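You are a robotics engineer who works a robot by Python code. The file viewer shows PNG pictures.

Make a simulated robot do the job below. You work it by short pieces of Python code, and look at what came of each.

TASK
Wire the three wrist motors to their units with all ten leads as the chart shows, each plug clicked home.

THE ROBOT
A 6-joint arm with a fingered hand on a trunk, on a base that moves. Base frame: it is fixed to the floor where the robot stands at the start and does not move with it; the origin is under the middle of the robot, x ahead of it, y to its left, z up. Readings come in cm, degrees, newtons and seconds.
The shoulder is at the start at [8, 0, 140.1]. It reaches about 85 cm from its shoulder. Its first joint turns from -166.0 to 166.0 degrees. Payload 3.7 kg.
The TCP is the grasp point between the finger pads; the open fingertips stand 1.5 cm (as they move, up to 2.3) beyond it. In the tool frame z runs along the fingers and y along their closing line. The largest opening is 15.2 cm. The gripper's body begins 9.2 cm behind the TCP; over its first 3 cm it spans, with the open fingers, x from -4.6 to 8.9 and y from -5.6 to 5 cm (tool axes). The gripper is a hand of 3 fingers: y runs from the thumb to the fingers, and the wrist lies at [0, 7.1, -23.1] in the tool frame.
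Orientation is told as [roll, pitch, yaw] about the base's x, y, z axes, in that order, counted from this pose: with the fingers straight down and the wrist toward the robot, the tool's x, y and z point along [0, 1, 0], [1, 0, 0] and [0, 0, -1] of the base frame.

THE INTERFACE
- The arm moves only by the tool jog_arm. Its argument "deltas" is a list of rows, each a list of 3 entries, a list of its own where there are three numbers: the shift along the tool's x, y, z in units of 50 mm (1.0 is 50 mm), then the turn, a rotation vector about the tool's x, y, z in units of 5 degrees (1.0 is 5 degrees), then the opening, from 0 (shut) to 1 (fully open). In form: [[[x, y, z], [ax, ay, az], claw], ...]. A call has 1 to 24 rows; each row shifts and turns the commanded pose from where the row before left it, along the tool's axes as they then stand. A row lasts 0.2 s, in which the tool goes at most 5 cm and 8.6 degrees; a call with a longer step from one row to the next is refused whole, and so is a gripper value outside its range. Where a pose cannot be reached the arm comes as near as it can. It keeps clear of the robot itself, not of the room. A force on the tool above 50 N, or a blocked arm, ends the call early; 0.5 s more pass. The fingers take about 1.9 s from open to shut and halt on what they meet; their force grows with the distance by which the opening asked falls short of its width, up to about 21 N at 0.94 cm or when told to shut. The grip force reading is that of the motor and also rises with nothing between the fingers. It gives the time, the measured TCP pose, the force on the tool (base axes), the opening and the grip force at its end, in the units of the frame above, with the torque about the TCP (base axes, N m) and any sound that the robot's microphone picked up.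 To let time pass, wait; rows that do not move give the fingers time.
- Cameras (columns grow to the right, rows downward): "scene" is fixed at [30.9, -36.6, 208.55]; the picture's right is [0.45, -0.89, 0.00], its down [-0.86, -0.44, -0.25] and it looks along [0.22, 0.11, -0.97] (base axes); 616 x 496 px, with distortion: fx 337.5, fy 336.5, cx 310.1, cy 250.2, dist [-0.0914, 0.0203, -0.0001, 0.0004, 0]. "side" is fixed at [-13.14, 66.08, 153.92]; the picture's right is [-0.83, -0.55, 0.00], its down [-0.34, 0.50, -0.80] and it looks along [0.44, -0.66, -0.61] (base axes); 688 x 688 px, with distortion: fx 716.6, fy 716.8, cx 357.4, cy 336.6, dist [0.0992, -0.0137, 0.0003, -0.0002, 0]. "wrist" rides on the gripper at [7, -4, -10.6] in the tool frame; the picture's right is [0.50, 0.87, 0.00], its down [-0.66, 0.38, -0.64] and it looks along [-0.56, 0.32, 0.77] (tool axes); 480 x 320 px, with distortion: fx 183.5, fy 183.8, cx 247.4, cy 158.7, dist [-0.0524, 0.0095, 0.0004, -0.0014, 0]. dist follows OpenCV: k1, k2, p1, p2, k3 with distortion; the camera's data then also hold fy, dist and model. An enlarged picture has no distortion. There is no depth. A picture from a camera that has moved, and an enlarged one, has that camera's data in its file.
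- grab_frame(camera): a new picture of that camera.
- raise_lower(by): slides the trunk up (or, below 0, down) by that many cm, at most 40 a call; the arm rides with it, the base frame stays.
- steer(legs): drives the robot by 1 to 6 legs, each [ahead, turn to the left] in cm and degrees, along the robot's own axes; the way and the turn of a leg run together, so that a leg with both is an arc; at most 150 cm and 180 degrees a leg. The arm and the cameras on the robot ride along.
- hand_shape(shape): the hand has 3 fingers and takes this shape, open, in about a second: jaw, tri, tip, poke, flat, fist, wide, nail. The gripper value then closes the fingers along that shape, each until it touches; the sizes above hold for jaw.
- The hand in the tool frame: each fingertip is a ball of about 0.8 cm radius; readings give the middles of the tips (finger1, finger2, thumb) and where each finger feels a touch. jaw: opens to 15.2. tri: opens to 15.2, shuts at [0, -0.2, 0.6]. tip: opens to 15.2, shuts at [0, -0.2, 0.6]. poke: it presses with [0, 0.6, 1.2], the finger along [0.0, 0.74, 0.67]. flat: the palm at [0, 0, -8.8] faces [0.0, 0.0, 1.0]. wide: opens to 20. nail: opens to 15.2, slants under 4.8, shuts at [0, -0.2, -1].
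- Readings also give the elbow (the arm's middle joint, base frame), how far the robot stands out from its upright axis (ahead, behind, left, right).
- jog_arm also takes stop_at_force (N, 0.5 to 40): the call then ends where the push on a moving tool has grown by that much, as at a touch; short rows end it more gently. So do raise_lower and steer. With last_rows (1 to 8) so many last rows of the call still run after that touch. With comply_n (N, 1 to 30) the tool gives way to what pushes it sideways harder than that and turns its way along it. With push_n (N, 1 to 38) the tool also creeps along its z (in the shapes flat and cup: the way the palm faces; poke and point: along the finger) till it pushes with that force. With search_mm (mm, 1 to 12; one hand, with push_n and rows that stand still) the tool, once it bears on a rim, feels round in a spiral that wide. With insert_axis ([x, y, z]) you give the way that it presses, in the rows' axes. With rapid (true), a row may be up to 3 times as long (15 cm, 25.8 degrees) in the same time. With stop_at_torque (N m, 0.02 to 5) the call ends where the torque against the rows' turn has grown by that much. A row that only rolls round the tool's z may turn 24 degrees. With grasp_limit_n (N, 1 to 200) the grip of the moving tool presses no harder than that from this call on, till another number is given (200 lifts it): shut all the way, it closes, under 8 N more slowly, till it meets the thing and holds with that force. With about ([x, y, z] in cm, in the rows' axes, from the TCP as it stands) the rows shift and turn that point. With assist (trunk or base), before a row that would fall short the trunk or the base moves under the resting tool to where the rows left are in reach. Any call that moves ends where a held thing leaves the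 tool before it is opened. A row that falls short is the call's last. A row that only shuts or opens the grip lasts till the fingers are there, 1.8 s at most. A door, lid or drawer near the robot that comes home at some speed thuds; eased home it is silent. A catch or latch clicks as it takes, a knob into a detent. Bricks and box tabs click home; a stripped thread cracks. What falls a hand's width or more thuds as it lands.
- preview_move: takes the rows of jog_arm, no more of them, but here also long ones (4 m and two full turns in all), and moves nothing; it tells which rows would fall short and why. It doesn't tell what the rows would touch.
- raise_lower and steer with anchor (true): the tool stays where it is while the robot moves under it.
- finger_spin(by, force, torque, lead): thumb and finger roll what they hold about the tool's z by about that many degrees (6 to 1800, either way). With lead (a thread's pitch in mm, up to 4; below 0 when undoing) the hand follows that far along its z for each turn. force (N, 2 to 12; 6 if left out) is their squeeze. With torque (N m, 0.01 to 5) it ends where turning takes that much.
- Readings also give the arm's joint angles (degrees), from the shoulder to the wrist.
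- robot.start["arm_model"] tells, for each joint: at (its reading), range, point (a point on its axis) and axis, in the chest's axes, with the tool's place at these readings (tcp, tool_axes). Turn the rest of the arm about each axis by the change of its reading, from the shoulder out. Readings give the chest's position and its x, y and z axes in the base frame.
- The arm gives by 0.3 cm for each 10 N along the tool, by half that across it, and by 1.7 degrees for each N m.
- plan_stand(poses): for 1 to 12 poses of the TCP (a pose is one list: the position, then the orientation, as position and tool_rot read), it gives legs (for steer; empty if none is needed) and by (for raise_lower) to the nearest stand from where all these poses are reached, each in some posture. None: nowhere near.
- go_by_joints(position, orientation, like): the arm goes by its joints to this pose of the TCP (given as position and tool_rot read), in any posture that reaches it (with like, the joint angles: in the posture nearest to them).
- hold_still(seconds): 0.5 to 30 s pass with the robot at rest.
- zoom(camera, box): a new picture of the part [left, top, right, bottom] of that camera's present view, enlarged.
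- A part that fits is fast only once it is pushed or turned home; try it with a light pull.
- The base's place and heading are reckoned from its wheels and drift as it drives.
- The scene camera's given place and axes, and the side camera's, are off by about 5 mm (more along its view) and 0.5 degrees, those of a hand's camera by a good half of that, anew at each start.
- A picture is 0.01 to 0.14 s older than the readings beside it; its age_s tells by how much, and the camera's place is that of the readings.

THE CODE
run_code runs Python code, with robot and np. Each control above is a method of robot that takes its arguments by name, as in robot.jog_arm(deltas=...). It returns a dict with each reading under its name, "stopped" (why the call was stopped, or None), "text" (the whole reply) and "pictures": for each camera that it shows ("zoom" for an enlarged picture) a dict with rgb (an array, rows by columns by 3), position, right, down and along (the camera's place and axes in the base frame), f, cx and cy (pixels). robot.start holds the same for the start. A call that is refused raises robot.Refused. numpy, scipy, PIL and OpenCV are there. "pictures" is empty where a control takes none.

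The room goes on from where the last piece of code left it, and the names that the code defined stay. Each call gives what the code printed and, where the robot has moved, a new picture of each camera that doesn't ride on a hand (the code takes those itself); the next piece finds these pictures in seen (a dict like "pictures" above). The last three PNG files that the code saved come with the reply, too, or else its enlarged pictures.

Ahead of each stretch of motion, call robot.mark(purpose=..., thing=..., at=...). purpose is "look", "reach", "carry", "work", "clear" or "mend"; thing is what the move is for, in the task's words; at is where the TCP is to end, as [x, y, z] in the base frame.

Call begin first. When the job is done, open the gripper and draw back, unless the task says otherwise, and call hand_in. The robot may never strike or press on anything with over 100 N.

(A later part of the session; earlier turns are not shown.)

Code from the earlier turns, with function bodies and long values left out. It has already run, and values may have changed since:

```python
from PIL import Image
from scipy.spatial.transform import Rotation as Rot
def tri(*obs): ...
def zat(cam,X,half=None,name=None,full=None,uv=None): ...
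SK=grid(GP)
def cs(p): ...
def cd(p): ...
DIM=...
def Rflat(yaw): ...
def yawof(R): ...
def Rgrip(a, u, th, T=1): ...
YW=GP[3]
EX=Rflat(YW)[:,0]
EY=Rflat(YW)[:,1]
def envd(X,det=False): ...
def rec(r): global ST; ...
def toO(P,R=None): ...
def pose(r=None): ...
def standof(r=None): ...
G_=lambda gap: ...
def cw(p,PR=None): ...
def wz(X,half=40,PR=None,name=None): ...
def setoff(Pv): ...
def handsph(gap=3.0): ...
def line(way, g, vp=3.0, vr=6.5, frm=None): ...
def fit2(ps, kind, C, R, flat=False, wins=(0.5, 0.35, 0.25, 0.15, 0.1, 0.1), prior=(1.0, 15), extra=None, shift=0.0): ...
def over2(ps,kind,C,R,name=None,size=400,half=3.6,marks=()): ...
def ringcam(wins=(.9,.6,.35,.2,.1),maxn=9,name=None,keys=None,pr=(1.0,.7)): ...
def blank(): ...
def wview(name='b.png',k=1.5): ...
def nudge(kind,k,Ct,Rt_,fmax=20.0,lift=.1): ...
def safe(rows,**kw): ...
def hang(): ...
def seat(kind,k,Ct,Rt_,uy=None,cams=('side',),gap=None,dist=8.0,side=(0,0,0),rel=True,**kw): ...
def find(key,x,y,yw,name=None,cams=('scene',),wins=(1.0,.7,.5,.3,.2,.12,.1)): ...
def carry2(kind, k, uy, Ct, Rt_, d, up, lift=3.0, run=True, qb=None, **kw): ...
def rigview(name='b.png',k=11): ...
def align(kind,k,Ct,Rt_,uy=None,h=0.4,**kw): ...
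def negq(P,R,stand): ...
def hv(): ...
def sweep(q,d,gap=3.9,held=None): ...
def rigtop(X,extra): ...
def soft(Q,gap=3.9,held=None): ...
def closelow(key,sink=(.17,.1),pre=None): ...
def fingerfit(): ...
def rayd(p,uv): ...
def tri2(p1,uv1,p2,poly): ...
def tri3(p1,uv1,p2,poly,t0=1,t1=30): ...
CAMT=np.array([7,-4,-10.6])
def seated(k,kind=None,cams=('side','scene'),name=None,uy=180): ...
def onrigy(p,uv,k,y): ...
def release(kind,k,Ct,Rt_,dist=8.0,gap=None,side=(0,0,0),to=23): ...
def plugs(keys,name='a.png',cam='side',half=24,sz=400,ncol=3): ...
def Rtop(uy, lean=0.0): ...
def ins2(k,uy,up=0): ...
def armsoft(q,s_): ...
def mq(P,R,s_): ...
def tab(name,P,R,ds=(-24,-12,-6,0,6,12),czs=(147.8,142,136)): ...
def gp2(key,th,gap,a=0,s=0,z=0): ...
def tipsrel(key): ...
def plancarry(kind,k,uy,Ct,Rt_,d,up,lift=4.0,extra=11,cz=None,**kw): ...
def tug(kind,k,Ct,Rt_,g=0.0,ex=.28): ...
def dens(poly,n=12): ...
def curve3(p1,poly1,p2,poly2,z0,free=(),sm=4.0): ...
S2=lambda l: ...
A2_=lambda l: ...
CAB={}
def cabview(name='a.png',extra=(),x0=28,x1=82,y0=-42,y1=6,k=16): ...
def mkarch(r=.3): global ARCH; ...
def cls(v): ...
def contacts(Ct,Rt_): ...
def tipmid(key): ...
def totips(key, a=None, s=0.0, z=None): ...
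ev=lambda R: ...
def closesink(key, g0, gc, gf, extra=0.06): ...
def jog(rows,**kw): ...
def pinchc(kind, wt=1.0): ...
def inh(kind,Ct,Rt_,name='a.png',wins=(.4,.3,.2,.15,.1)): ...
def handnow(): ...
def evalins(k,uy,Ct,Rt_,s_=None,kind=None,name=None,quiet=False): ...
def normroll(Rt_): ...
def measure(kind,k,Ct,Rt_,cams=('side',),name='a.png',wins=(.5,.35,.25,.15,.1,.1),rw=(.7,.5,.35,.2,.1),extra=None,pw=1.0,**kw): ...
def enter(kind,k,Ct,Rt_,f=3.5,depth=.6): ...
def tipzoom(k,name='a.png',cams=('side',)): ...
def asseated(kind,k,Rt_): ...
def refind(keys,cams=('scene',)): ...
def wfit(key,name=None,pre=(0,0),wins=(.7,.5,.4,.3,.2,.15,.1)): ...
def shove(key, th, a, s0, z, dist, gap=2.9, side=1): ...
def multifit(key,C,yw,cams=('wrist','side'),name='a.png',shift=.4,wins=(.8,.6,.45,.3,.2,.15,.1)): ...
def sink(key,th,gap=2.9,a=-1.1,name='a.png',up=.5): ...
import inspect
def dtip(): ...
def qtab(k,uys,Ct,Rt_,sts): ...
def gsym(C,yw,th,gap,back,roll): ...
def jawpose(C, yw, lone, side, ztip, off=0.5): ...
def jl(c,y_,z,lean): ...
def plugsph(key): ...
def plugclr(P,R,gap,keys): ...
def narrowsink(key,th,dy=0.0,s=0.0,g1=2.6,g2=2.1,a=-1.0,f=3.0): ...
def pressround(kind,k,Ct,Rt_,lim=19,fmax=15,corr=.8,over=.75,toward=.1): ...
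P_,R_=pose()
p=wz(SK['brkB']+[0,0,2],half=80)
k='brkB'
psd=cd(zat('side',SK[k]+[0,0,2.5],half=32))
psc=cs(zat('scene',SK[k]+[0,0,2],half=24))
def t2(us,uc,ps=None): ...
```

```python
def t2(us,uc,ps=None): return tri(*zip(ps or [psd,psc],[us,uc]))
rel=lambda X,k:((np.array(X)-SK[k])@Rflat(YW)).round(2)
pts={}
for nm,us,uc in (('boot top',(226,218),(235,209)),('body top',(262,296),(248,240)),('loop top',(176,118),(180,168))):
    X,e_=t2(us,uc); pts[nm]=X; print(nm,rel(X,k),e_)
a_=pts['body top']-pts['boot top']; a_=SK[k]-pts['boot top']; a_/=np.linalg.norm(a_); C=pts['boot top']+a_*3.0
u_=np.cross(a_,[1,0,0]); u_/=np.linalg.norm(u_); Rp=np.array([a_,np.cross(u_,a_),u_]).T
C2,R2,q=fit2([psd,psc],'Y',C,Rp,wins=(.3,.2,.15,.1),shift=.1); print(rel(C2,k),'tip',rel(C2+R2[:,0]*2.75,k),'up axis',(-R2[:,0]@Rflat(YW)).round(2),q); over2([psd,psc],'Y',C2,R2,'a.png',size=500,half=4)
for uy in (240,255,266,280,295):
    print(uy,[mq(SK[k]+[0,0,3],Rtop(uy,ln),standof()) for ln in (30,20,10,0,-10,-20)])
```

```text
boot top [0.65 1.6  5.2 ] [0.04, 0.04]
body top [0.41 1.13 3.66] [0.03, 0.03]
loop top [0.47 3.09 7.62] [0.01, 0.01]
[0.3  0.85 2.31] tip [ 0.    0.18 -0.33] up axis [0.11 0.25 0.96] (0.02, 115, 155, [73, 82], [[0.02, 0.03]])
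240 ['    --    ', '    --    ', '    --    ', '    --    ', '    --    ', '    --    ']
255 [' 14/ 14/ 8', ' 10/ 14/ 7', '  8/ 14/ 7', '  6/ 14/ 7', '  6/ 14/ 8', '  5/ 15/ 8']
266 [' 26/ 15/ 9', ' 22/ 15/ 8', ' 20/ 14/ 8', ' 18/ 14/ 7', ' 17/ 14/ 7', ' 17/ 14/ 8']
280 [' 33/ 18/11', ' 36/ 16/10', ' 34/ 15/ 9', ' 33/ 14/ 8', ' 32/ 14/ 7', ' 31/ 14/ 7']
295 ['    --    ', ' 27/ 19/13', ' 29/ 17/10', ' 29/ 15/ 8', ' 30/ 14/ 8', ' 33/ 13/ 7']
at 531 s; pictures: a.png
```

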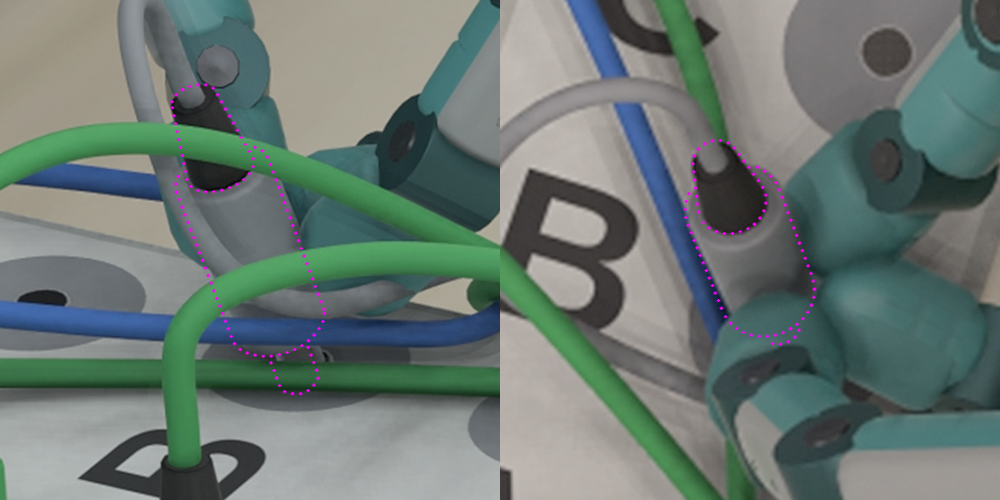

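```python
Cl,al=C2.copy(),R2[:,0].copy()
def centric(C,a,uy,th,at=-.7):
    u=Rflat(YW+uy)[:,0]; u=u-a*(u@a); u/=np.linalg.norm(u); R=Rgrip(a,u,th,1); return C+a*at-R[:,2]*.6,R
def tipsat(P,R,gap):
    r_=gap/2+.8; return np.array([P+R@np.array([r_*np.cos(t),r_*np.sin(t),.6]) for t in np.radians([30,150,270])])
def axd(X,C,a): d=X-C; s=np.clip(d@a,-3,2.7); return np.linalg.norm(d-s[...,None]*a,axis=-1)
P_,R_=pose(); Pt,Rt=centric(Cl,al,268,70); print(mq(Pt,Rt,standof()),np.degrees(Rot.from_matrix(Rt@R_.T).magnitude()))
way=[(P_+EX*.25-EY*.25+[0,0,.3],R_)]
rv=Rot.from_matrix(R_.T@Rt).as_rotvec(); Pa=way[0][0]
for t in (.2,.4,.6,.8,1): way.append((Pa+(Pt-Pa)*t+[0,0,.3*np.sin(np.pi*t)],R_@Rot.from_rotvec(rv*t).as_matrix()))
for P,R in way:
    T_=tipsat(P,R,3.1); H=handsph(3.1); X=P+H[:,:3]@R.T
    sf={n:round(float((np.linalg.norm(X[:,None]-dens(Cb_,4)[None],axis=2)-H[:,3][:,None]-.28).min()),1) for n,Cb_ in CAB.items()}
    print(axd(T_,Cl,al).round(2),rel(T_,k).tolist(),sf)
blank()
```

```text
19/ 15/ 8 39.43900394717958
[2.73 2.24 2.2 ] [[0.09, -2.47, 0.35], [-1.78, 0.17, 2.82], [2.29, -0.08, 2.81]] {'G1': 1.5, 'G3': 0.8, 'G2': 2.4, 'B': -0.0}
[2.71 2.14 2.05] [[0.11, -2.3, 0.95], [-1.73, 0.63, 3.09], [2.33, 0.42, 3.01]] {'G1': 1.8, 'G3': 0.6, 'G2': 2.3, 'B': -0.1}
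[2.67 2.09 1.98] [[0.14, -2.1, 1.51], [-1.69, 1.07, 3.3], [2.37, 0.89, 3.13]] {'G1': 1.8, 'G3': 0.3, 'G2': 2.3, 'B': 0.2}
[2.57 2.1  2.01] [[0.17, -1.88, 2.0], [-1.66, 1.48, 3.39], [2.4, 1.33, 3.14]] {'G1': 2.0, 'G3': -0.1, 'G2': 2.2, 'B': 0.6}
[2.41 2.18 2.13] [[0.22, -1.61, 2.41], [-1.62, 1.88, 3.38], [2.43, 1.74, 3.05]] {'G1': 2.2, 'G3': -0.5, 'G2': 2.1, 'B': 0.6}
[2.21 2.32 2.32] [[0.27, -1.31, 2.76], [-1.59, 2.27, 3.31], [2.45, 2.12, 2.89]] {'G1': 2.5, 'G3': -1.0, 'G2': 1.9, 'B': 0.5}
at 531 s; pictures: a.png
```

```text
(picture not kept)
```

```python
for th_ in (60,66):
  Pt,Rt=centric(Cl,al,268,th_,at=-.65); print(mq(Pt,Rt,standof()),np.degrees(Rot.from_matrix(Rt@R_.T).magnitude()))
  rv=Rot.from_matrix(R_.T@Rt).as_rotvec(); Pa=P_+EX*.2-EY*.1+[0,0,.5]; way=[(Pa,R_)]; gs=[1.85,2.2,2.55,2.55,2.55,2.55]
  for t in (.2,.4,.6,.8,1): way.append((Pa+(Pt-Pa)*t**1.3+EX*.12*np.sin(np.pi*t)+[0,0,.3*np.sin(np.pi*t)],R_@Rot.from_rotvec(rv*t).as_matrix()))
  for (P,R),g in zip(way,gs):
    T_=tipsat(P,R,g); H=handsph(g); X=P+H[:,:3]@R.T; sf={}
    for n,Cb_ in CAB.items():
        D_=(np.linalg.norm(X[:,None]-dens(Cb_,4)[None],axis=2)-H[:,3][:,None]-.28).min(1); sf[n]=(round(float(D_.min()),1),int(D_.argmin()))
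    print(axd(T_,Cl,al).round(2),rel(T_,k).tolist(),sf['G3'],sf['B'])
blank()
```

```text
20/ 15/ 9 29.596727432327285
[2.31 1.85 1.72] [[0.07, -1.87, 0.99], [-1.3, 0.07, 2.8], [1.68, -0.12, 2.79]] (1.0, 7) (-0.4, 1)
[2.43 1.82 1.76] [[0.14, -1.93, 1.25], [-1.35, 0.38, 3.07], [1.94, 0.2, 3.0]] (0.9, 7) (-0.2, 1)
[2.47 1.83 1.84] [[0.2, -1.89, 1.55], [-1.41, 0.8, 3.31], [2.18, 0.64, 3.16]] (0.6, 7) (0.2, 1)
[2.32 1.77 1.82] [[0.24, -1.65, 1.89], [-1.35, 1.19, 3.42], [2.23, 1.05, 3.19]] (0.4, 7) (0.6, 6)
[2.09 1.83 1.87] [[0.25, -1.34, 2.16], [-1.34, 1.62, 3.43], [2.24, 1.49, 3.14]] (-0.1, 7) (0.5, 6)
[1.8  2.01 2.01] [[0.24, -0.98, 2.39], [-1.35, 2.07, 3.4], [2.22, 1.95, 3.03]] (-0.5, 7) (0.5, 6)
 19/ 15/ 9 35.49182917925599
[2.31 1.85 1.72] [[0.07, -1.87, 0.99], [-1.3, 0.07, 2.8], [1.68, -0.12, 2.79]] (1.0, 7) (-0.4, 1)
[2.47 1.82 1.76] [[0.14, -1.96, 1.28], [-1.35, 0.39, 3.05], [1.94, 0.22, 2.98]] (0.8, 7) (-0.1, 1)
[2.53 1.82 1.83] [[0.2, -1.94, 1.62], [-1.41, 0.82, 3.27], [2.18, 0.66, 3.12]] (0.5, 7) (0.3, 1)
[2.4  1.77 1.82] [[0.25, -1.7, 2.0], [-1.36, 1.21, 3.35], [2.23, 1.08, 3.13]] (0.2, 7) (0.5, 6)
[2.18 1.84 1.88] [[0.26, -1.4, 2.32], [-1.35, 1.64, 3.35], [2.23, 1.52, 3.05]] (-0.3, 7) (0.4, 6)
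[1.9  2.03 2.03] [[0.26, -1.03, 2.6], [-1.36, 2.1, 3.3], [2.21, 1.97, 2.92]] (-0.8, 7) (0.4, 6)
at 531 s; pictures: a.png
```

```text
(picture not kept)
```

```python
Pt,Rt=centric(Cl,al,268,63,at=-.65); rv=Rot.from_matrix(R_.T@Rt).as_rotvec(); Pa=P_+EX*.2-EY*.1+[0,0,.5]; way=[(Pa,R_)]; gs=[1.85,2.2,2.55,2.55,2.55,2.55]
for t in (.2,.4,.6,.8,1): way.append((Pa+(Pt-Pa)*t**1.3+EX*.12*np.sin(np.pi*t)+[0,0,.3*np.sin(np.pi*t)],R_@Rot.from_rotvec(rv*t).as_matrix()))
robot.mark(purpose='mend',thing='grey lead',at=toO(Pt).tolist())
rows=line(way,[G_(g) for g in gs],vp=1.0,vr=7)
# the finger command runs one row behind, as the arm lags more than the fingers
gl=[G_(.3)]+[r_[2] for r_ in rows[:-1]]; rows=[[a,b,g] for (a,b,_),g in zip(rows,gl)]
r=jog(rows); print(r['force'],r.get('touch'),r['finger_gap'])
zat('side',SK['brkB']+[0,0,2.5],half=32,name='a.png')
p=wz(SK['brkB']+[0,0,2],half=80); Image.fromarray(p['rgb']).resize((960,640),Image.LANCZOS).save('c.png')
```

```text
[0.5, 0.3, 2.2] [None, None, [-0.01, -2.24, 1.43]] 2.53
at 533 s; pictures: scene, side, a.png, c.png
```

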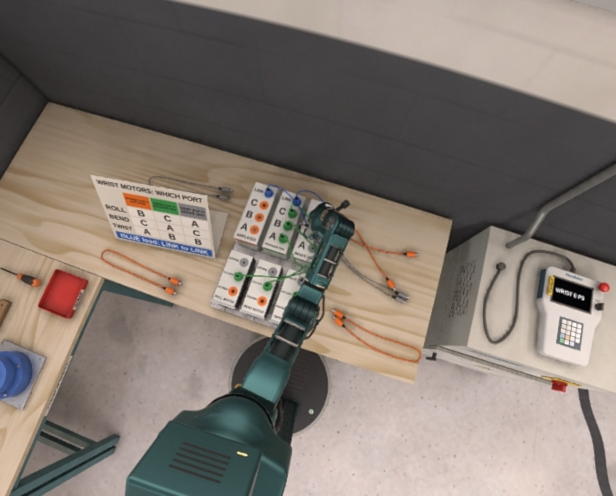

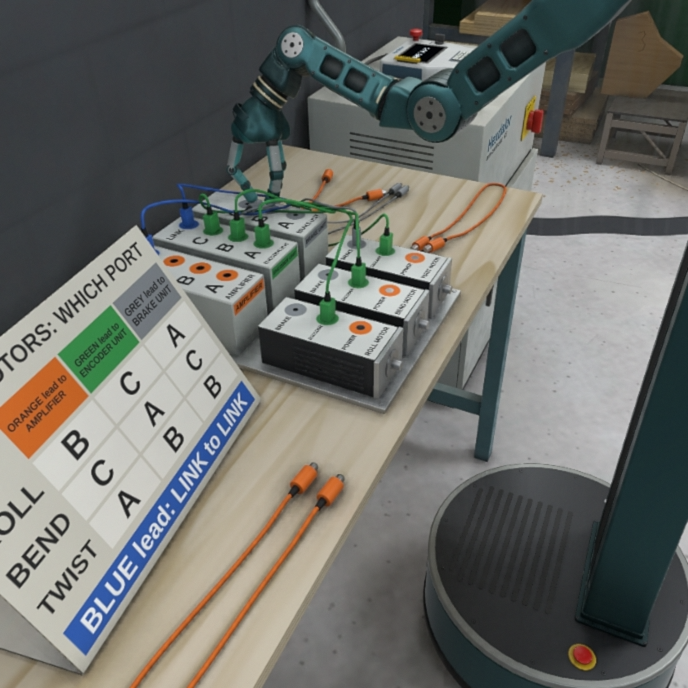

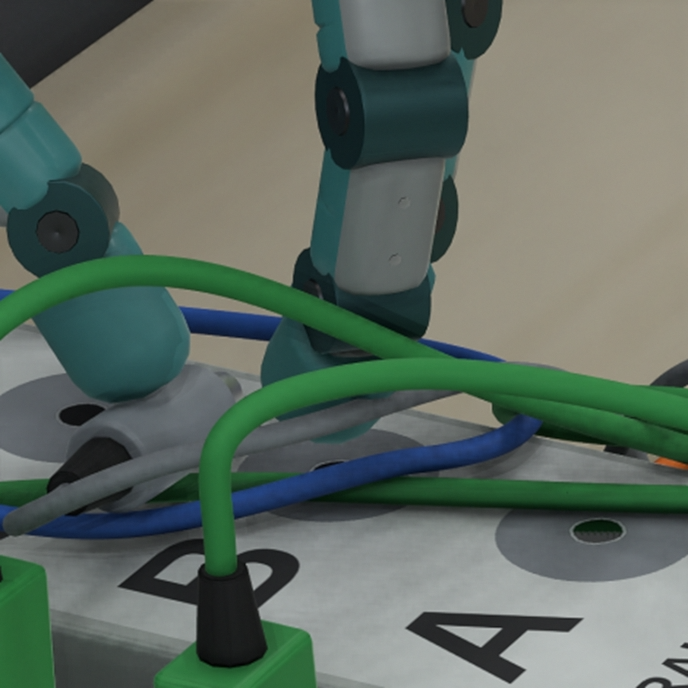

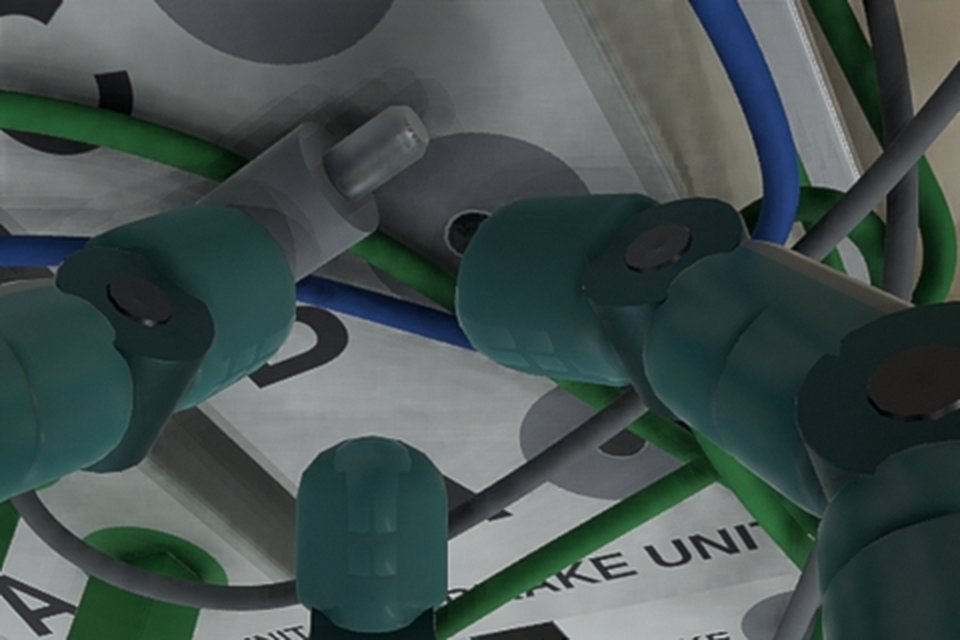

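```python
Pv,Rv,pc=ringcam(wins=(.5,.3,.2,.1)); setoff(Pv)
psd=cd(zat('side',SK[k]+[1,2,2],half=32)); pw_=cw(wz(SK[k]+[2.2,2,1.4],half=70))
C=SK[k]+Rflat(YW)@np.array([2.3,2.4,1.35])
C2,R2,q=fit2([pw_,psd],'Y',C,Rflat(YW+272),wins=(.9,.7,.5,.3,.2,.15,.1),shift=.1); print(rel(C2,k),'axis',(R2[:,0]@Rflat(YW)).round(2),yawof(R2),q); over2([pw_,psd],'Y',C2,R2,'a.png',size=500,half=4.5)
zat('side',SK['brkB']+[0,5,3],half=75,name='b.png'); wview('c.png',2)
```

```text
rings {'brkC': 62, 'brkB': 14, 'brkA': 24, 'encL': 61, 'encC': 23, 'encA': 31, 'twist_brake': 25, 'ampL': 20} res 0.008 seen-read [ 0.05 -0.15 -0.1 ] rot [ 0.21  0.18 -0.44]
[2.22 2.11 1.25] axis [ 0.08 -0.99 -0.12] -77.08415384649034 (0.027, 134, 172, [87, 85], [[0.03, 0.07]])
at 533 s; pictures: a.png, b.png, c.png
```

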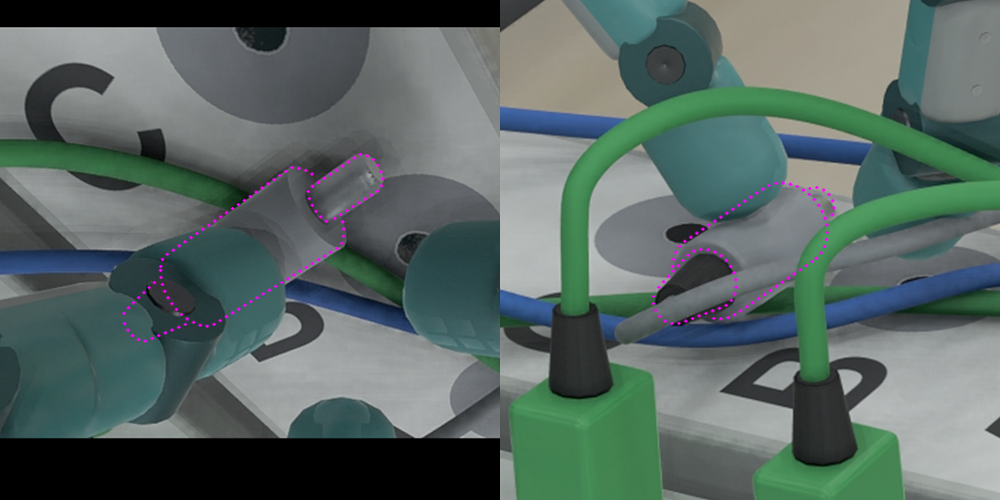

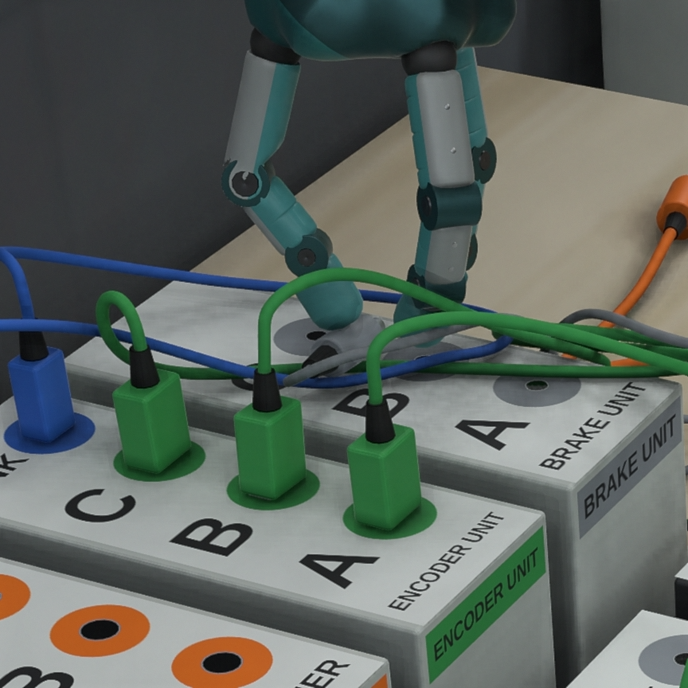

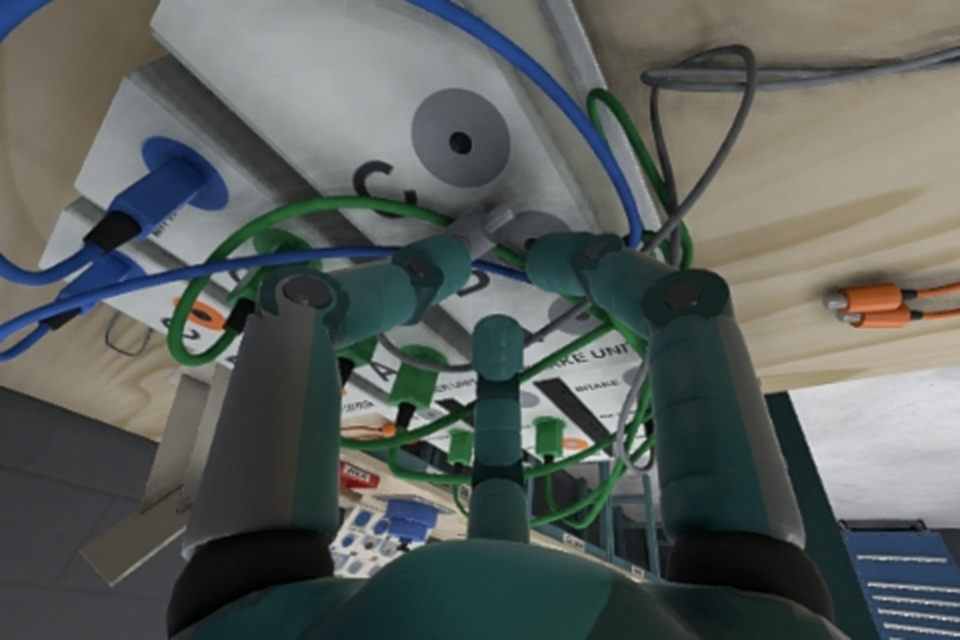

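```python
def softs(P,R,g,thr=1.0):
    H=handsph(g); X=P+H[:,:3]@R.T; sf={}
    for n,Cb_ in CAB.items():
        D_=(np.linalg.norm(X[:,None]-dens(Cb_,4)[None],axis=2)-H[:,3][:,None]-.28).min(1)
        if D_.min()<thr: sf[n]=(round(float(D_.min()),1),int(D_.argmin()))
    hard={n:(round(float((v-H[:,3]).min()),1),int((v-H[:,3]).argmin())) for n,v in envd(X,True).items() if (v-H[:,3]).min()<2}
    return sf,hard
def gp3(C,a,th,gap,at=-1.05,ut=0.0,s=0.0):
    # tilted pinch on a plug with any axis a: side tips' middle at a=at, u=ut
    a=np.array(a,float); u=np.array([0,0,1.])-a*a[2]; u/=np.linalg.norm(u); R=Rgrip(a,u,th,1); r_=gap/2+.8
    return C+a*at+u*ut+np.cross(u,a)*s+ev(R)*r_/2-R[:,2]*.6,R
for pitch in (7,20):
  a_=Rflat(-77)[:,0]*np.cos(np.radians(pitch))-np.array([0,0,1.])*np.sin(np.radians(pitch))
  for th in (42,48):
    P,R=gp3(C2,a_,th,2.3); print(pitch,th,mq(P,R,standof()),softs(P,R,2.3),rel(P+R@CAMT,k))
blank()
```

```text
7 42  20/ 13/ 6 ({'G3': (-0.2, 10), 'G2': (-0.5, 15), 'B': (-1.1, 16)}, {'units': (0.3, 6), 'encC': (1.3, 15)}) [ 8.89  6.   13.44]
7 48  17/ 13/ 6 ({'G3': (0.0, 18), 'G2': (-0.9, 15), 'B': (-0.5, 6)}, {'units': (0.3, 6), 'encC': (0.8, 16), 'encB': (1.8, 10)}) [ 8.79  7.24 13.14]
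20 42  23/ 15/ 8 ({'G3': (-0.4, 10), 'G2': (0.2, 6), 'B': (-0.7, 6)}, {'units': (0.5, 6)}) [ 9.12  3.18 13.88]
20 48  22/ 15/ 7 ({'G3': (-0.7, 10), 'G2': (0.1, 6), 'B': (-0.7, 6)}, {'units': (0.5, 6), 'encC': (2.0, 15)}) [ 9.01  4.46 13.86]
at 533 s; pictures: a.png
```

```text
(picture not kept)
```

```python
a_=Rflat(-77)[:,0]*np.cos(np.radians(17))-np.array([0,0,1.])*np.sin(np.radians(17))
Ph,Rh=gp3(C2,a_,44,2.55); Ph=Ph+[0,0,3.2]; P_,R_=pose()
way=[(P_+[0,0,.9],R_),(P_+[0,0,1.8],R_),(Ph,Rh)]
rv=Rot.from_matrix(R_.T@Rh).as_rotvec()
for t in (0,.3,.6,1):
    P=way[1][0]+(Ph-way[1][0])*t; R=R_@Rot.from_rotvec(rv*t).as_matrix(); print(rel(tipsat(P,R,2.55),k).tolist(),softs(P,R,2.55,.6),mq(P,R,standof()))
robot.mark(purpose='mend',thing='grey lead',at=toO(Ph).tolist())
r=safe(line(way,G_(2.55),vp=[.45,.9,1.5],vr=7)); print(r['force'],r.get('touch'))
zat('side',SK['brkB']+[1,2,2.5],half=40,name='a.png'); wview('c.png',2)
```

```text
[[0.44, -1.06, 4.07], [-1.17, 2.04, 4.9], [2.4, 1.91, 4.55]] ({'G3': (0.6, 7)}, {})  18/ 15/ 9
[[1.03, -0.75, 4.68], [-0.74, 2.38, 4.81], [2.85, 2.35, 4.6]] ({'G3': (-0.1, 7)}, {})  19/ 15/ 8
[[1.61, -0.34, 5.31], [-0.28, 2.66, 4.76], [3.31, 2.76, 4.65]] ({'G3': (-0.5, 7)}, {})  21/ 15/ 8
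[[2.36, 0.35, 6.17], [0.34, 2.97, 4.76], [3.93, 3.25, 4.76]] ({'G3': (-0.6, 8)}, {})  23/ 15/ 9
[0.4, -0.3, -0.3] None
at 535 s; pictures: scene, side, a.png, c.png
```

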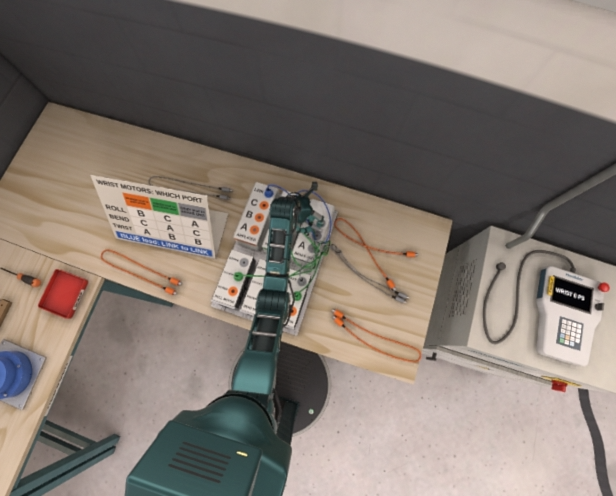

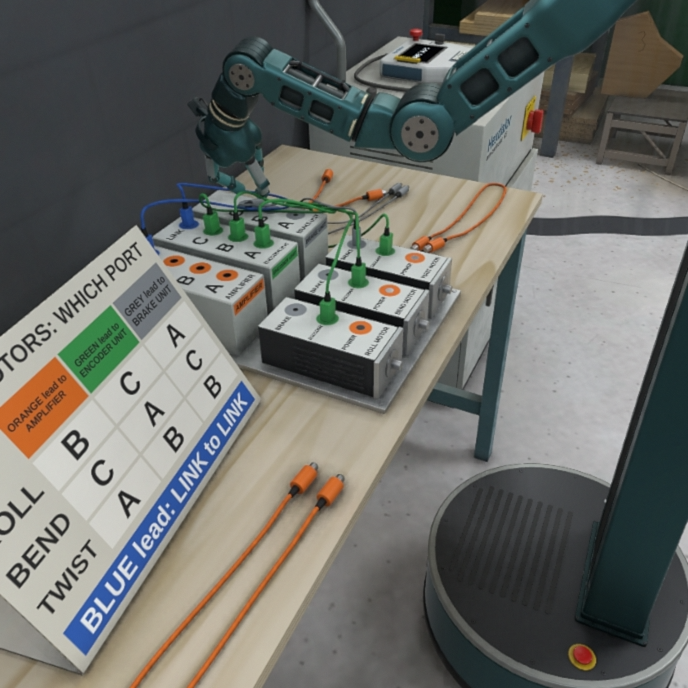

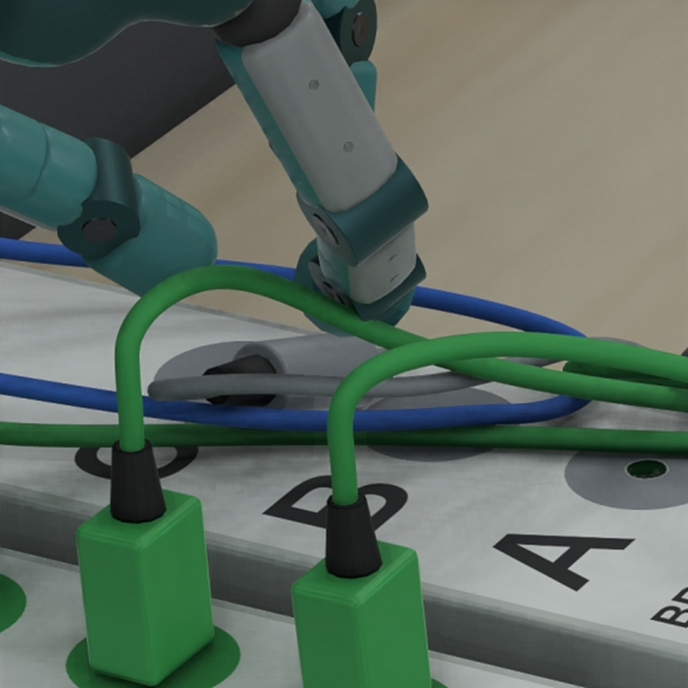

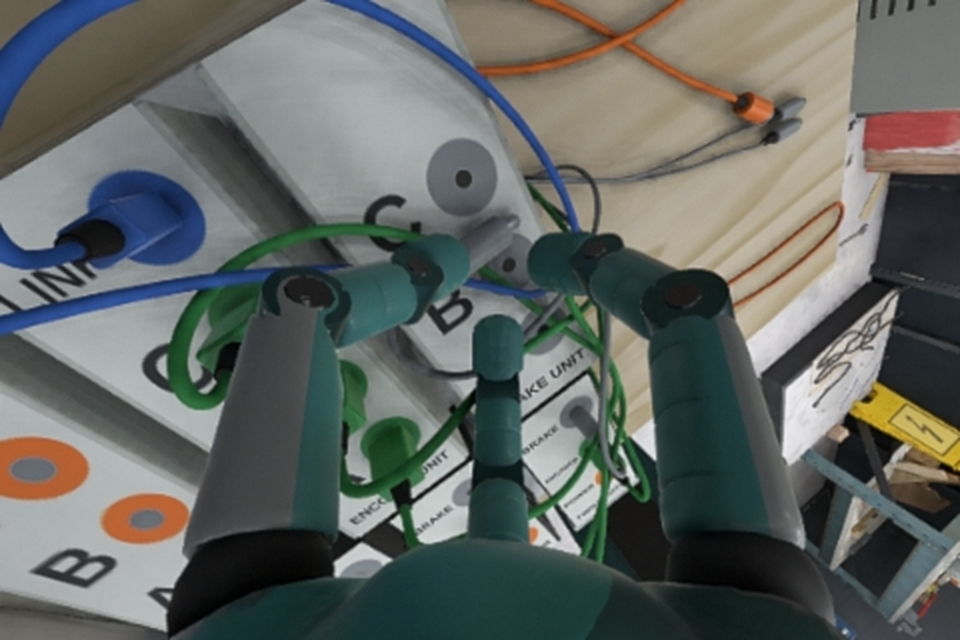

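```python
Pv,Rv,pc=ringcam(wins=(.5,.3,.2,.1)); setoff(Pv)
C=SK[k]+Rflat(YW)@np.array([2.0,.6,1.1])
psd=cd(zat('side',C,half=26)); pw_=cw(wz(C,half=55))
C2,R2,q=fit2([pw_,psd],'Y',C,Rgrip(a_,[0,0,1.],0)*0+np.array([a_,np.cross([0,0,1.]-a_*a_[2],a_)/np.linalg.norm([0,0,1.]-a_*a_[2]),([0,0,1.]-a_*a_[2])/np.linalg.norm([0,0,1.]-a_*a_[2])]).T,wins=(.9,.7,.5,.3,.2,.15,.1),shift=.1); print(rel(C2,k),'axis',(R2[:,0]@Rflat(YW)).round(2),yawof(R2),q); over2([pw_,psd],'Y',C2,R2,'a.png',size=500,half=4.5)
p=wz(C,half=70); Image.fromarray(p['rgb']).resize((960,640),Image.LANCZOS).save('c.png')
```

```text
rings {'brkC': 71, 'encL': 60, 'brkB': 15, 'encB': 19, 'brkA': 26, 'encA': 51, 'ampC': 50, 'ampB': 69} res 0.008 seen-read [-0.03 -0.03  0.11] rot [ 0.27 -0.07 -0.4 ]
[2.37 1.05 1.31] axis [-0.1  -0.94 -0.32] -87.40870153388053 (0.017, 120, 142, [59, 83], [[-0.11, 0.18]])
at 535 s; pictures: a.png, c.png
```

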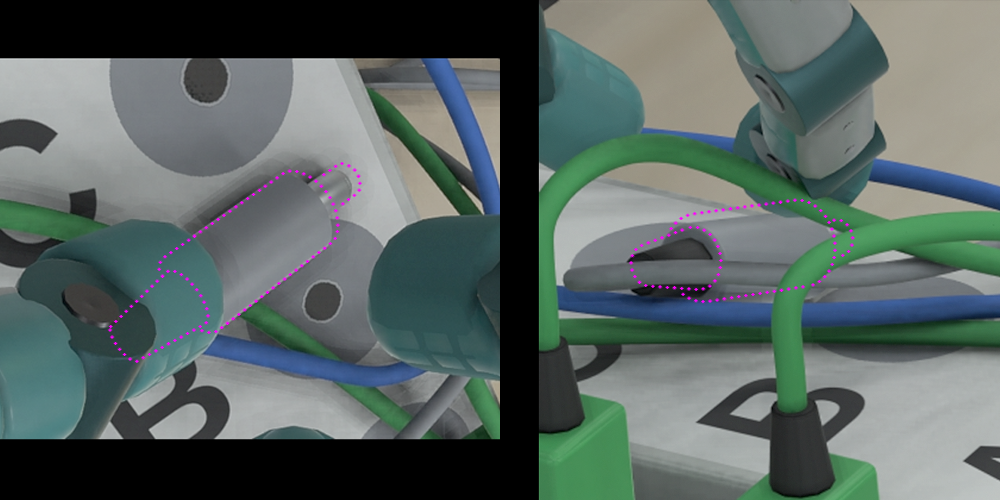

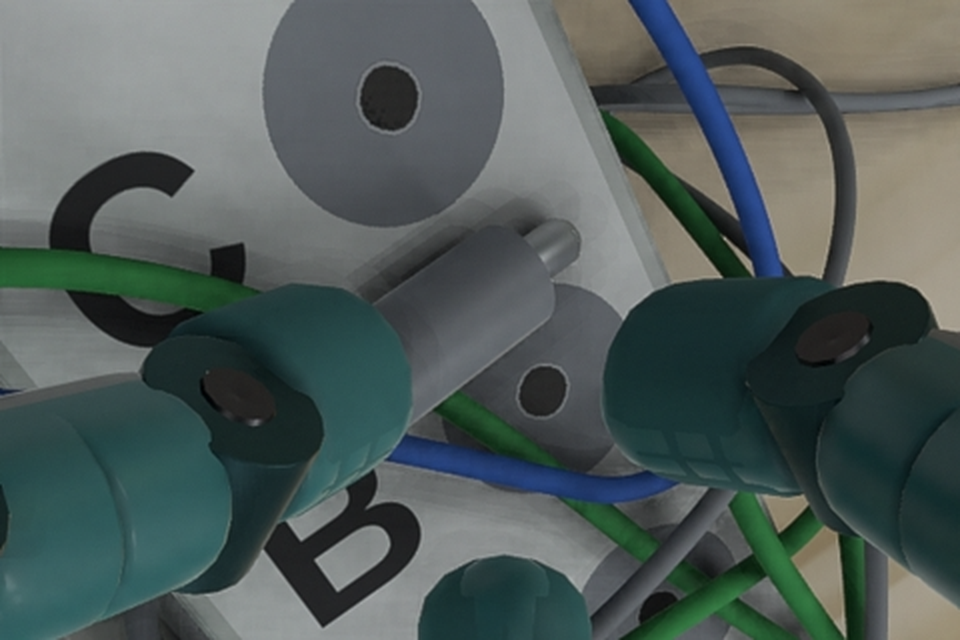

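```python
Cp=C2-[0,0,.08]; ap=R2[:,0].copy()
def tipsp(C,a):
    u=np.array([0,0,1.])-a*a[2]; u/=np.linalg.norm(u); P_,R_=pose(); return ((P_+np.array(ST['fingertips'])@R_.T-C)@np.array([a,np.cross(u,a),u]).T).round(2).tolist()
Pg,Rg=gp3(Cp,ap,48,2.55,at=-1.05,ut=-.35); print(mq(Pg,Rg,standof()),softs(Pg,Rg,2.55),rel(tipsat(Pg,Rg,2.55),k))
r=jog(line([(Pg+[0,0,2.2],Rg),(Pg+[0,0,.7],Rg),(Pg,Rg)],G_(2.55),vp=[.6,.45,.2],vr=3),stop_at_force=3.0); print(tipsp(Cp,ap),r['force'],r.get('touch'))
psd=cd(zat('side',Cp,half=26)); pw_=cw(wz(Cp,half=55))
C2,R2,q=fit2([pw_,psd],'Y',Cp,R2,wins=(.5,.3,.2,.15,.1),shift=.15); print(rel(C2,k),'axis',(R2[:,0]@Rflat(YW)).round(2),yawof(R2),q,tipsp(C2,R2[:,0])); over2([pw_,psd],'Y',C2,R2,'a.png',size=500,half=4.5)
wview('c.png',2)
```

```text
10/ 14/ 7 ({'G3': (-0.8, 10), 'G2': (0.1, 6), 'B': (-0.3, 6)}, {'units': (0.1, 6)}) [[ 2.21 -0.55  2.77]
 [ 0.7   2.33  1.23]
 [ 4.27  1.97  1.23]]
STOPPED: stopped in row 12: the force on the tool changed by as much as was ask
[[1.0, 0.02, 2.3], [-1.17, -1.73, -0.11], [-1.19, 1.86, -0.03]] [0.8, 0.0, 1.9] [None, None, [-0.39, -1.72, 1.0]]
[2.12 0.97 1.2 ] axis [-0.08 -0.99 -0.14] -86.17781926958294 (0.032, 56, 85, [46, 39], [[-0.1, 0.15]]) [[1.29, 0.23, 2.11], [-1.31, -1.46, 0.11], [-1.24, 2.13, 0.2]]
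at 538 s; pictures: scene, side, a.png, c.png
```

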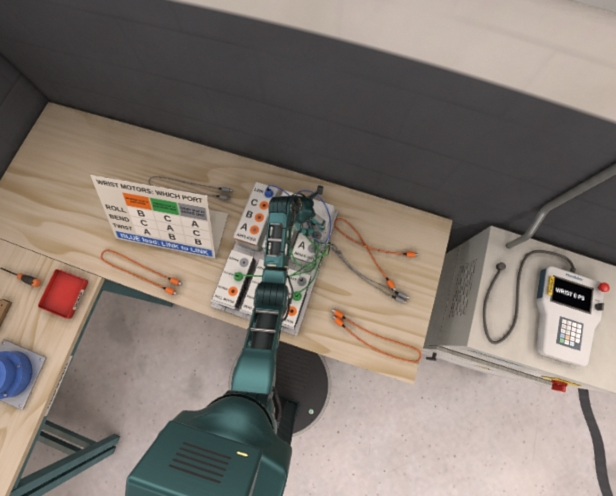

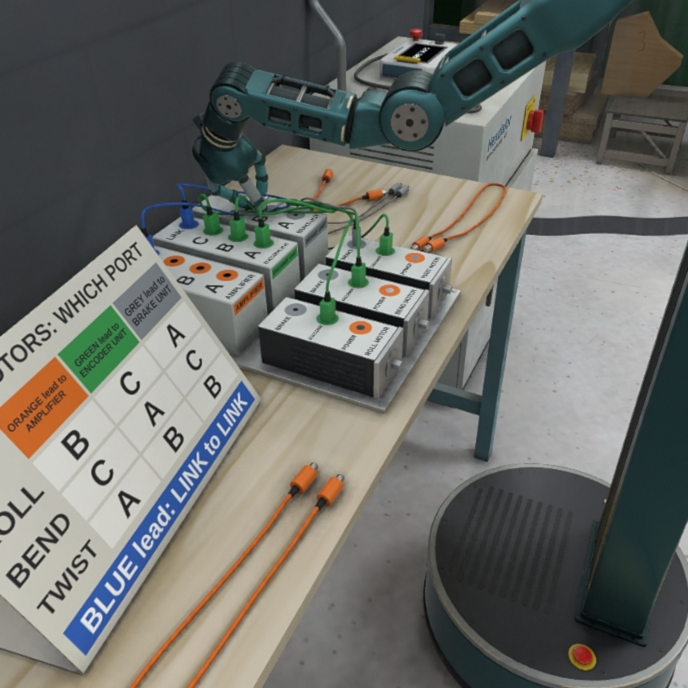

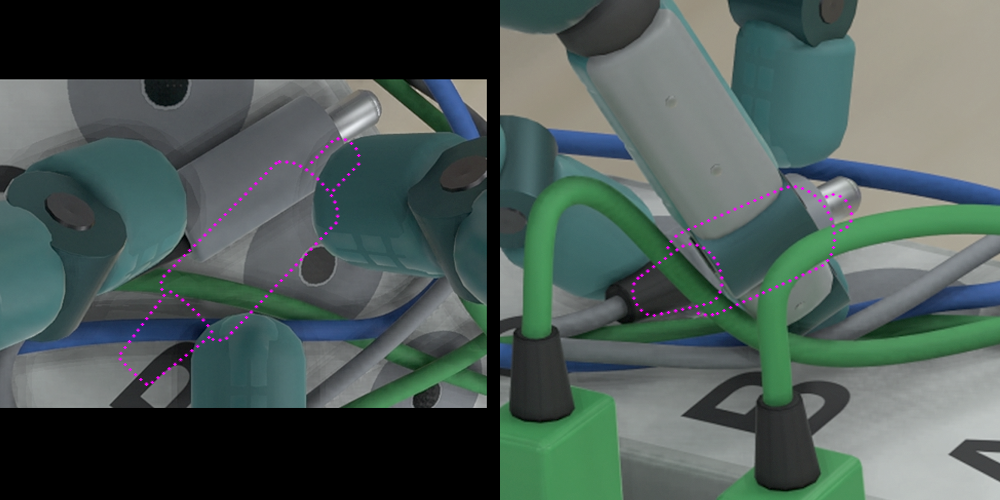

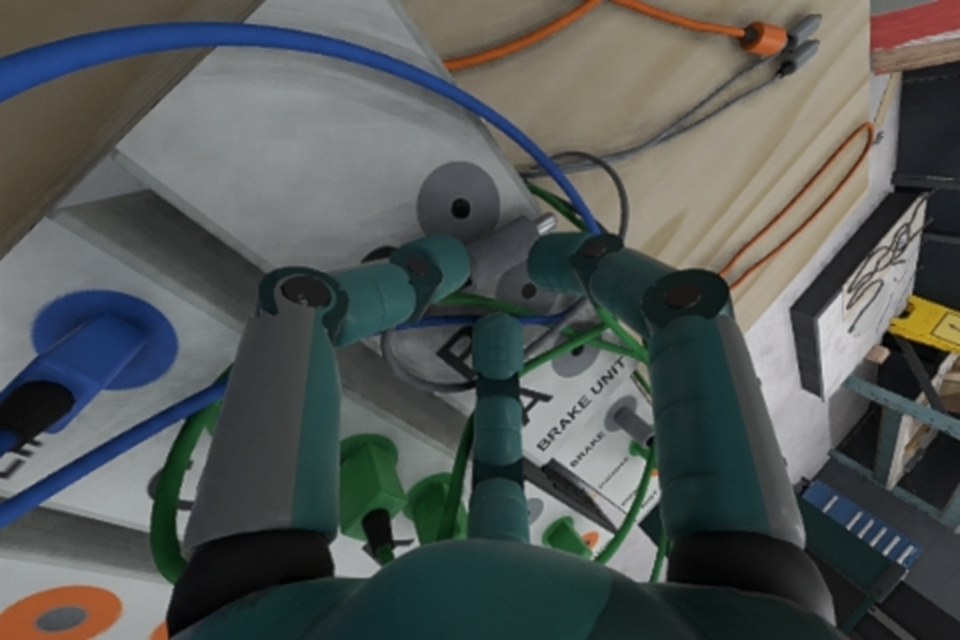

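```python
def Rax(a):
    a=np.array(a,float); a/=np.linalg.norm(a); u=np.array([0,0,1.])-a*a[2]; u/=np.linalg.norm(u); return np.array([a,np.cross(u,a),u]).T
res=[]
for c in ([3.0,.2,1.0],[3.2,.0,1.3],[2.9,.5,.9],[3.4,.4,1.2]):
  for az in (.0,.12):
    Cx0=SK[k]+Rflat(YW)@np.array(c); a0=Rflat(YW)@np.array([-.15,-1,az])
    Cf,Rf,q=fit2([pw_,psd],'Y',Cx0,Rax(a0),wins=(.6,.45,.3,.2,.15,.1),shift=.1); res.append((q[1],Cf,Rf,q)); print(rel(Cf,k),(Rf[:,0]@Rflat(YW)).round(2),q)
_,C2,R2,q=max(res,key=lambda x:x[0]); over2([pw_,psd],'Y',C2,R2,'a.png',size=600,half=4.5); print(tipsp(C2,R2[:,0]))
P_,R_=pose(); print(rel(P_+np.array(ST['fingertips'])@R_.T,k),rel(P_+R_@np.array(ST['touch'][2]),k))
```

```text
[2.94 0.05 0.79] [-0.24 -0.97  0.  ] (0.021, 121, 162, [96, 66], [[0.08, 0.04]])
[2.94 0.05 0.79] [-0.24 -0.97  0.  ] (0.02, 126, 161, [95, 66], [[0.08, 0.05]])
[2.95 0.05 0.8 ] [-0.25 -0.97  0.01] (0.021, 124, 158, [96, 62], [[0.09, 0.05]])
[2.94 0.05 0.79] [-0.24 -0.97  0.  ] (0.018, 123, 161, [95, 66], [[0.08, 0.04]])
[2.94 0.05 0.79] [-0.24 -0.97  0.  ] (0.02, 125, 160, [94, 66], [[0.08, 0.04]])
[2.94 0.05 0.78] [-0.24 -0.97  0.  ] (0.021, 121, 161, [95, 66], [[0.07, 0.04]])
[3.1  0.29 1.01] [-0.2  -0.97  0.13] (0.029, 90, 126, [80, 46], [[-0.13, 0.18]])
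[2.92 0.03 0.75] [-0.25 -0.97 -0.01] (0.019, 104, 142, [92, 50], [[-0.02, 0.12]])
[[0.83, -0.53, 2.31], [-1.71, -2.67, 0.71], [-2.22, 0.89, 0.79]]
[[ 2.23 -0.62  3.1 ]
 [ 0.77  2.36  1.5 ]
 [ 4.34  1.99  1.58]] [3.8  1.97 1.08]
at 538 s; pictures: a.png
```

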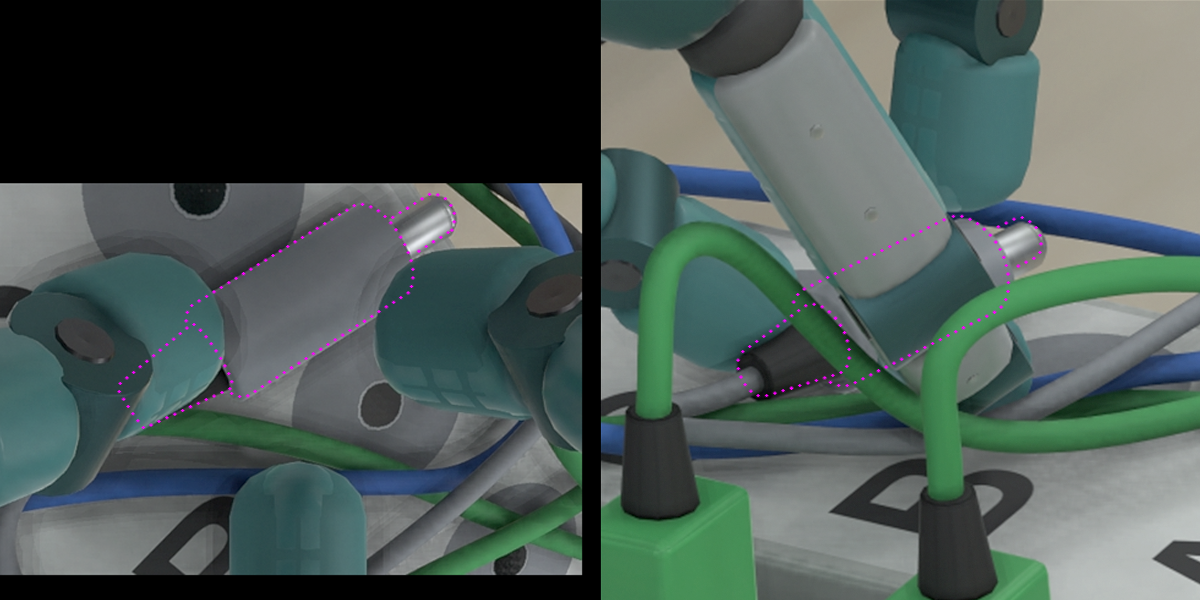

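```python
def jaw2(C,yw,lone,side,dz,off=.5):
    u=Rflat(yw)[:,1]*side; R=Rgrip(u,[0,0,1.],0,lone); return np.array(C)+[0,0,dz+.6]-u*off,R
ywp=yawof(R2); Cp=C2.copy(); Ph,Rh=jaw2(Cp,ywp,2,-1,3.0); P_,R_=pose(); print(mq(Ph,Rh,standof()),softs(Ph,Rh,3.7),softs(Ph-[0,0,2.8],Rh,3.7))
rv=Rot.from_matrix(R_.T@Rh).as_rotvec(); Pa=P_+[0,0,1.6]-EY*.2
for t in (0,.3,.6,1):
    P=Pa+(Ph-Pa)*t; R=R_@Rot.from_rotvec(rv*t).as_matrix(); print(rel(tipsat(P,R,2.55+t*1.15),k).tolist(),softs(P,R,2.55+t*1.15,.6),mq(P,R,standof()))
way=[(Pa,R_),(Pa+(Ph-Pa)*.5+[0,0,.4],R_@Rot.from_rotvec(rv*.5).as_matrix()),(Ph,Rh)]
robot.mark(purpose='mend',thing='grey lead',at=toO(Ph).tolist())
r=safe(line(way,[G_(2.55),G_(3.0),G_(3.7)],vp=[.55,1,1],vr=7),grasp_limit_n=6); print(r['force'],r.get('touch'))
psd=cd(zat('side',Cp,half=26)); pw_=cw(wz(Cp,half=55))
C2,R2,q=fit2([pw_,psd],'Y',Cp,R2,wins=(.7,.5,.3,.2,.15,.1),shift=.15); print(rel(C2,k),'axis',(R2[:,0]@Rflat(YW)).round(2),yawof(R2),q); over2([pw_,psd],'Y',C2,R2,'a.png',size=500,half=4.5)
wview('c.png',2)
```

```text
36/ 16/10 ({}, {}) ({'G3': (0.9, 9), 'B': (-0.8, 0)}, {'units': (-0.0, 0)})
[[2.26, -0.74, 4.65], [0.73, 2.13, 3.13], [4.31, 1.77, 3.11]] ({'G3': (-1.1, 9), 'B': (-0.0, 6)}, {})  12/ 16/ 9
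[[2.79, -1.39, 4.46], [0.77, 1.74, 3.31], [4.66, 1.79, 3.22]] ({'G3': (-0.2, 9), 'B': (0.4, 6)}, {})  21/ 16/ 9
[[3.36, -1.98, 4.2], [0.81, 1.28, 3.51], [4.96, 1.81, 3.41]] ({}, {})  29/ 15/ 8
[[4.15, -2.62, 3.79], [0.85, 0.57, 3.79], [5.27, 1.83, 3.79]] ({}, {})  36/ 16/10
[-0.1, -0.6, 0.1] None
[ 2.93 -0.02  1.1 ] axis [-0.32 -0.92 -0.21] -100.4924352629236 (0.025, 123, 153, [95, 58], [[-0.14, 0.36]])
at 541 s; pictures: scene, side, a.png, c.png
```

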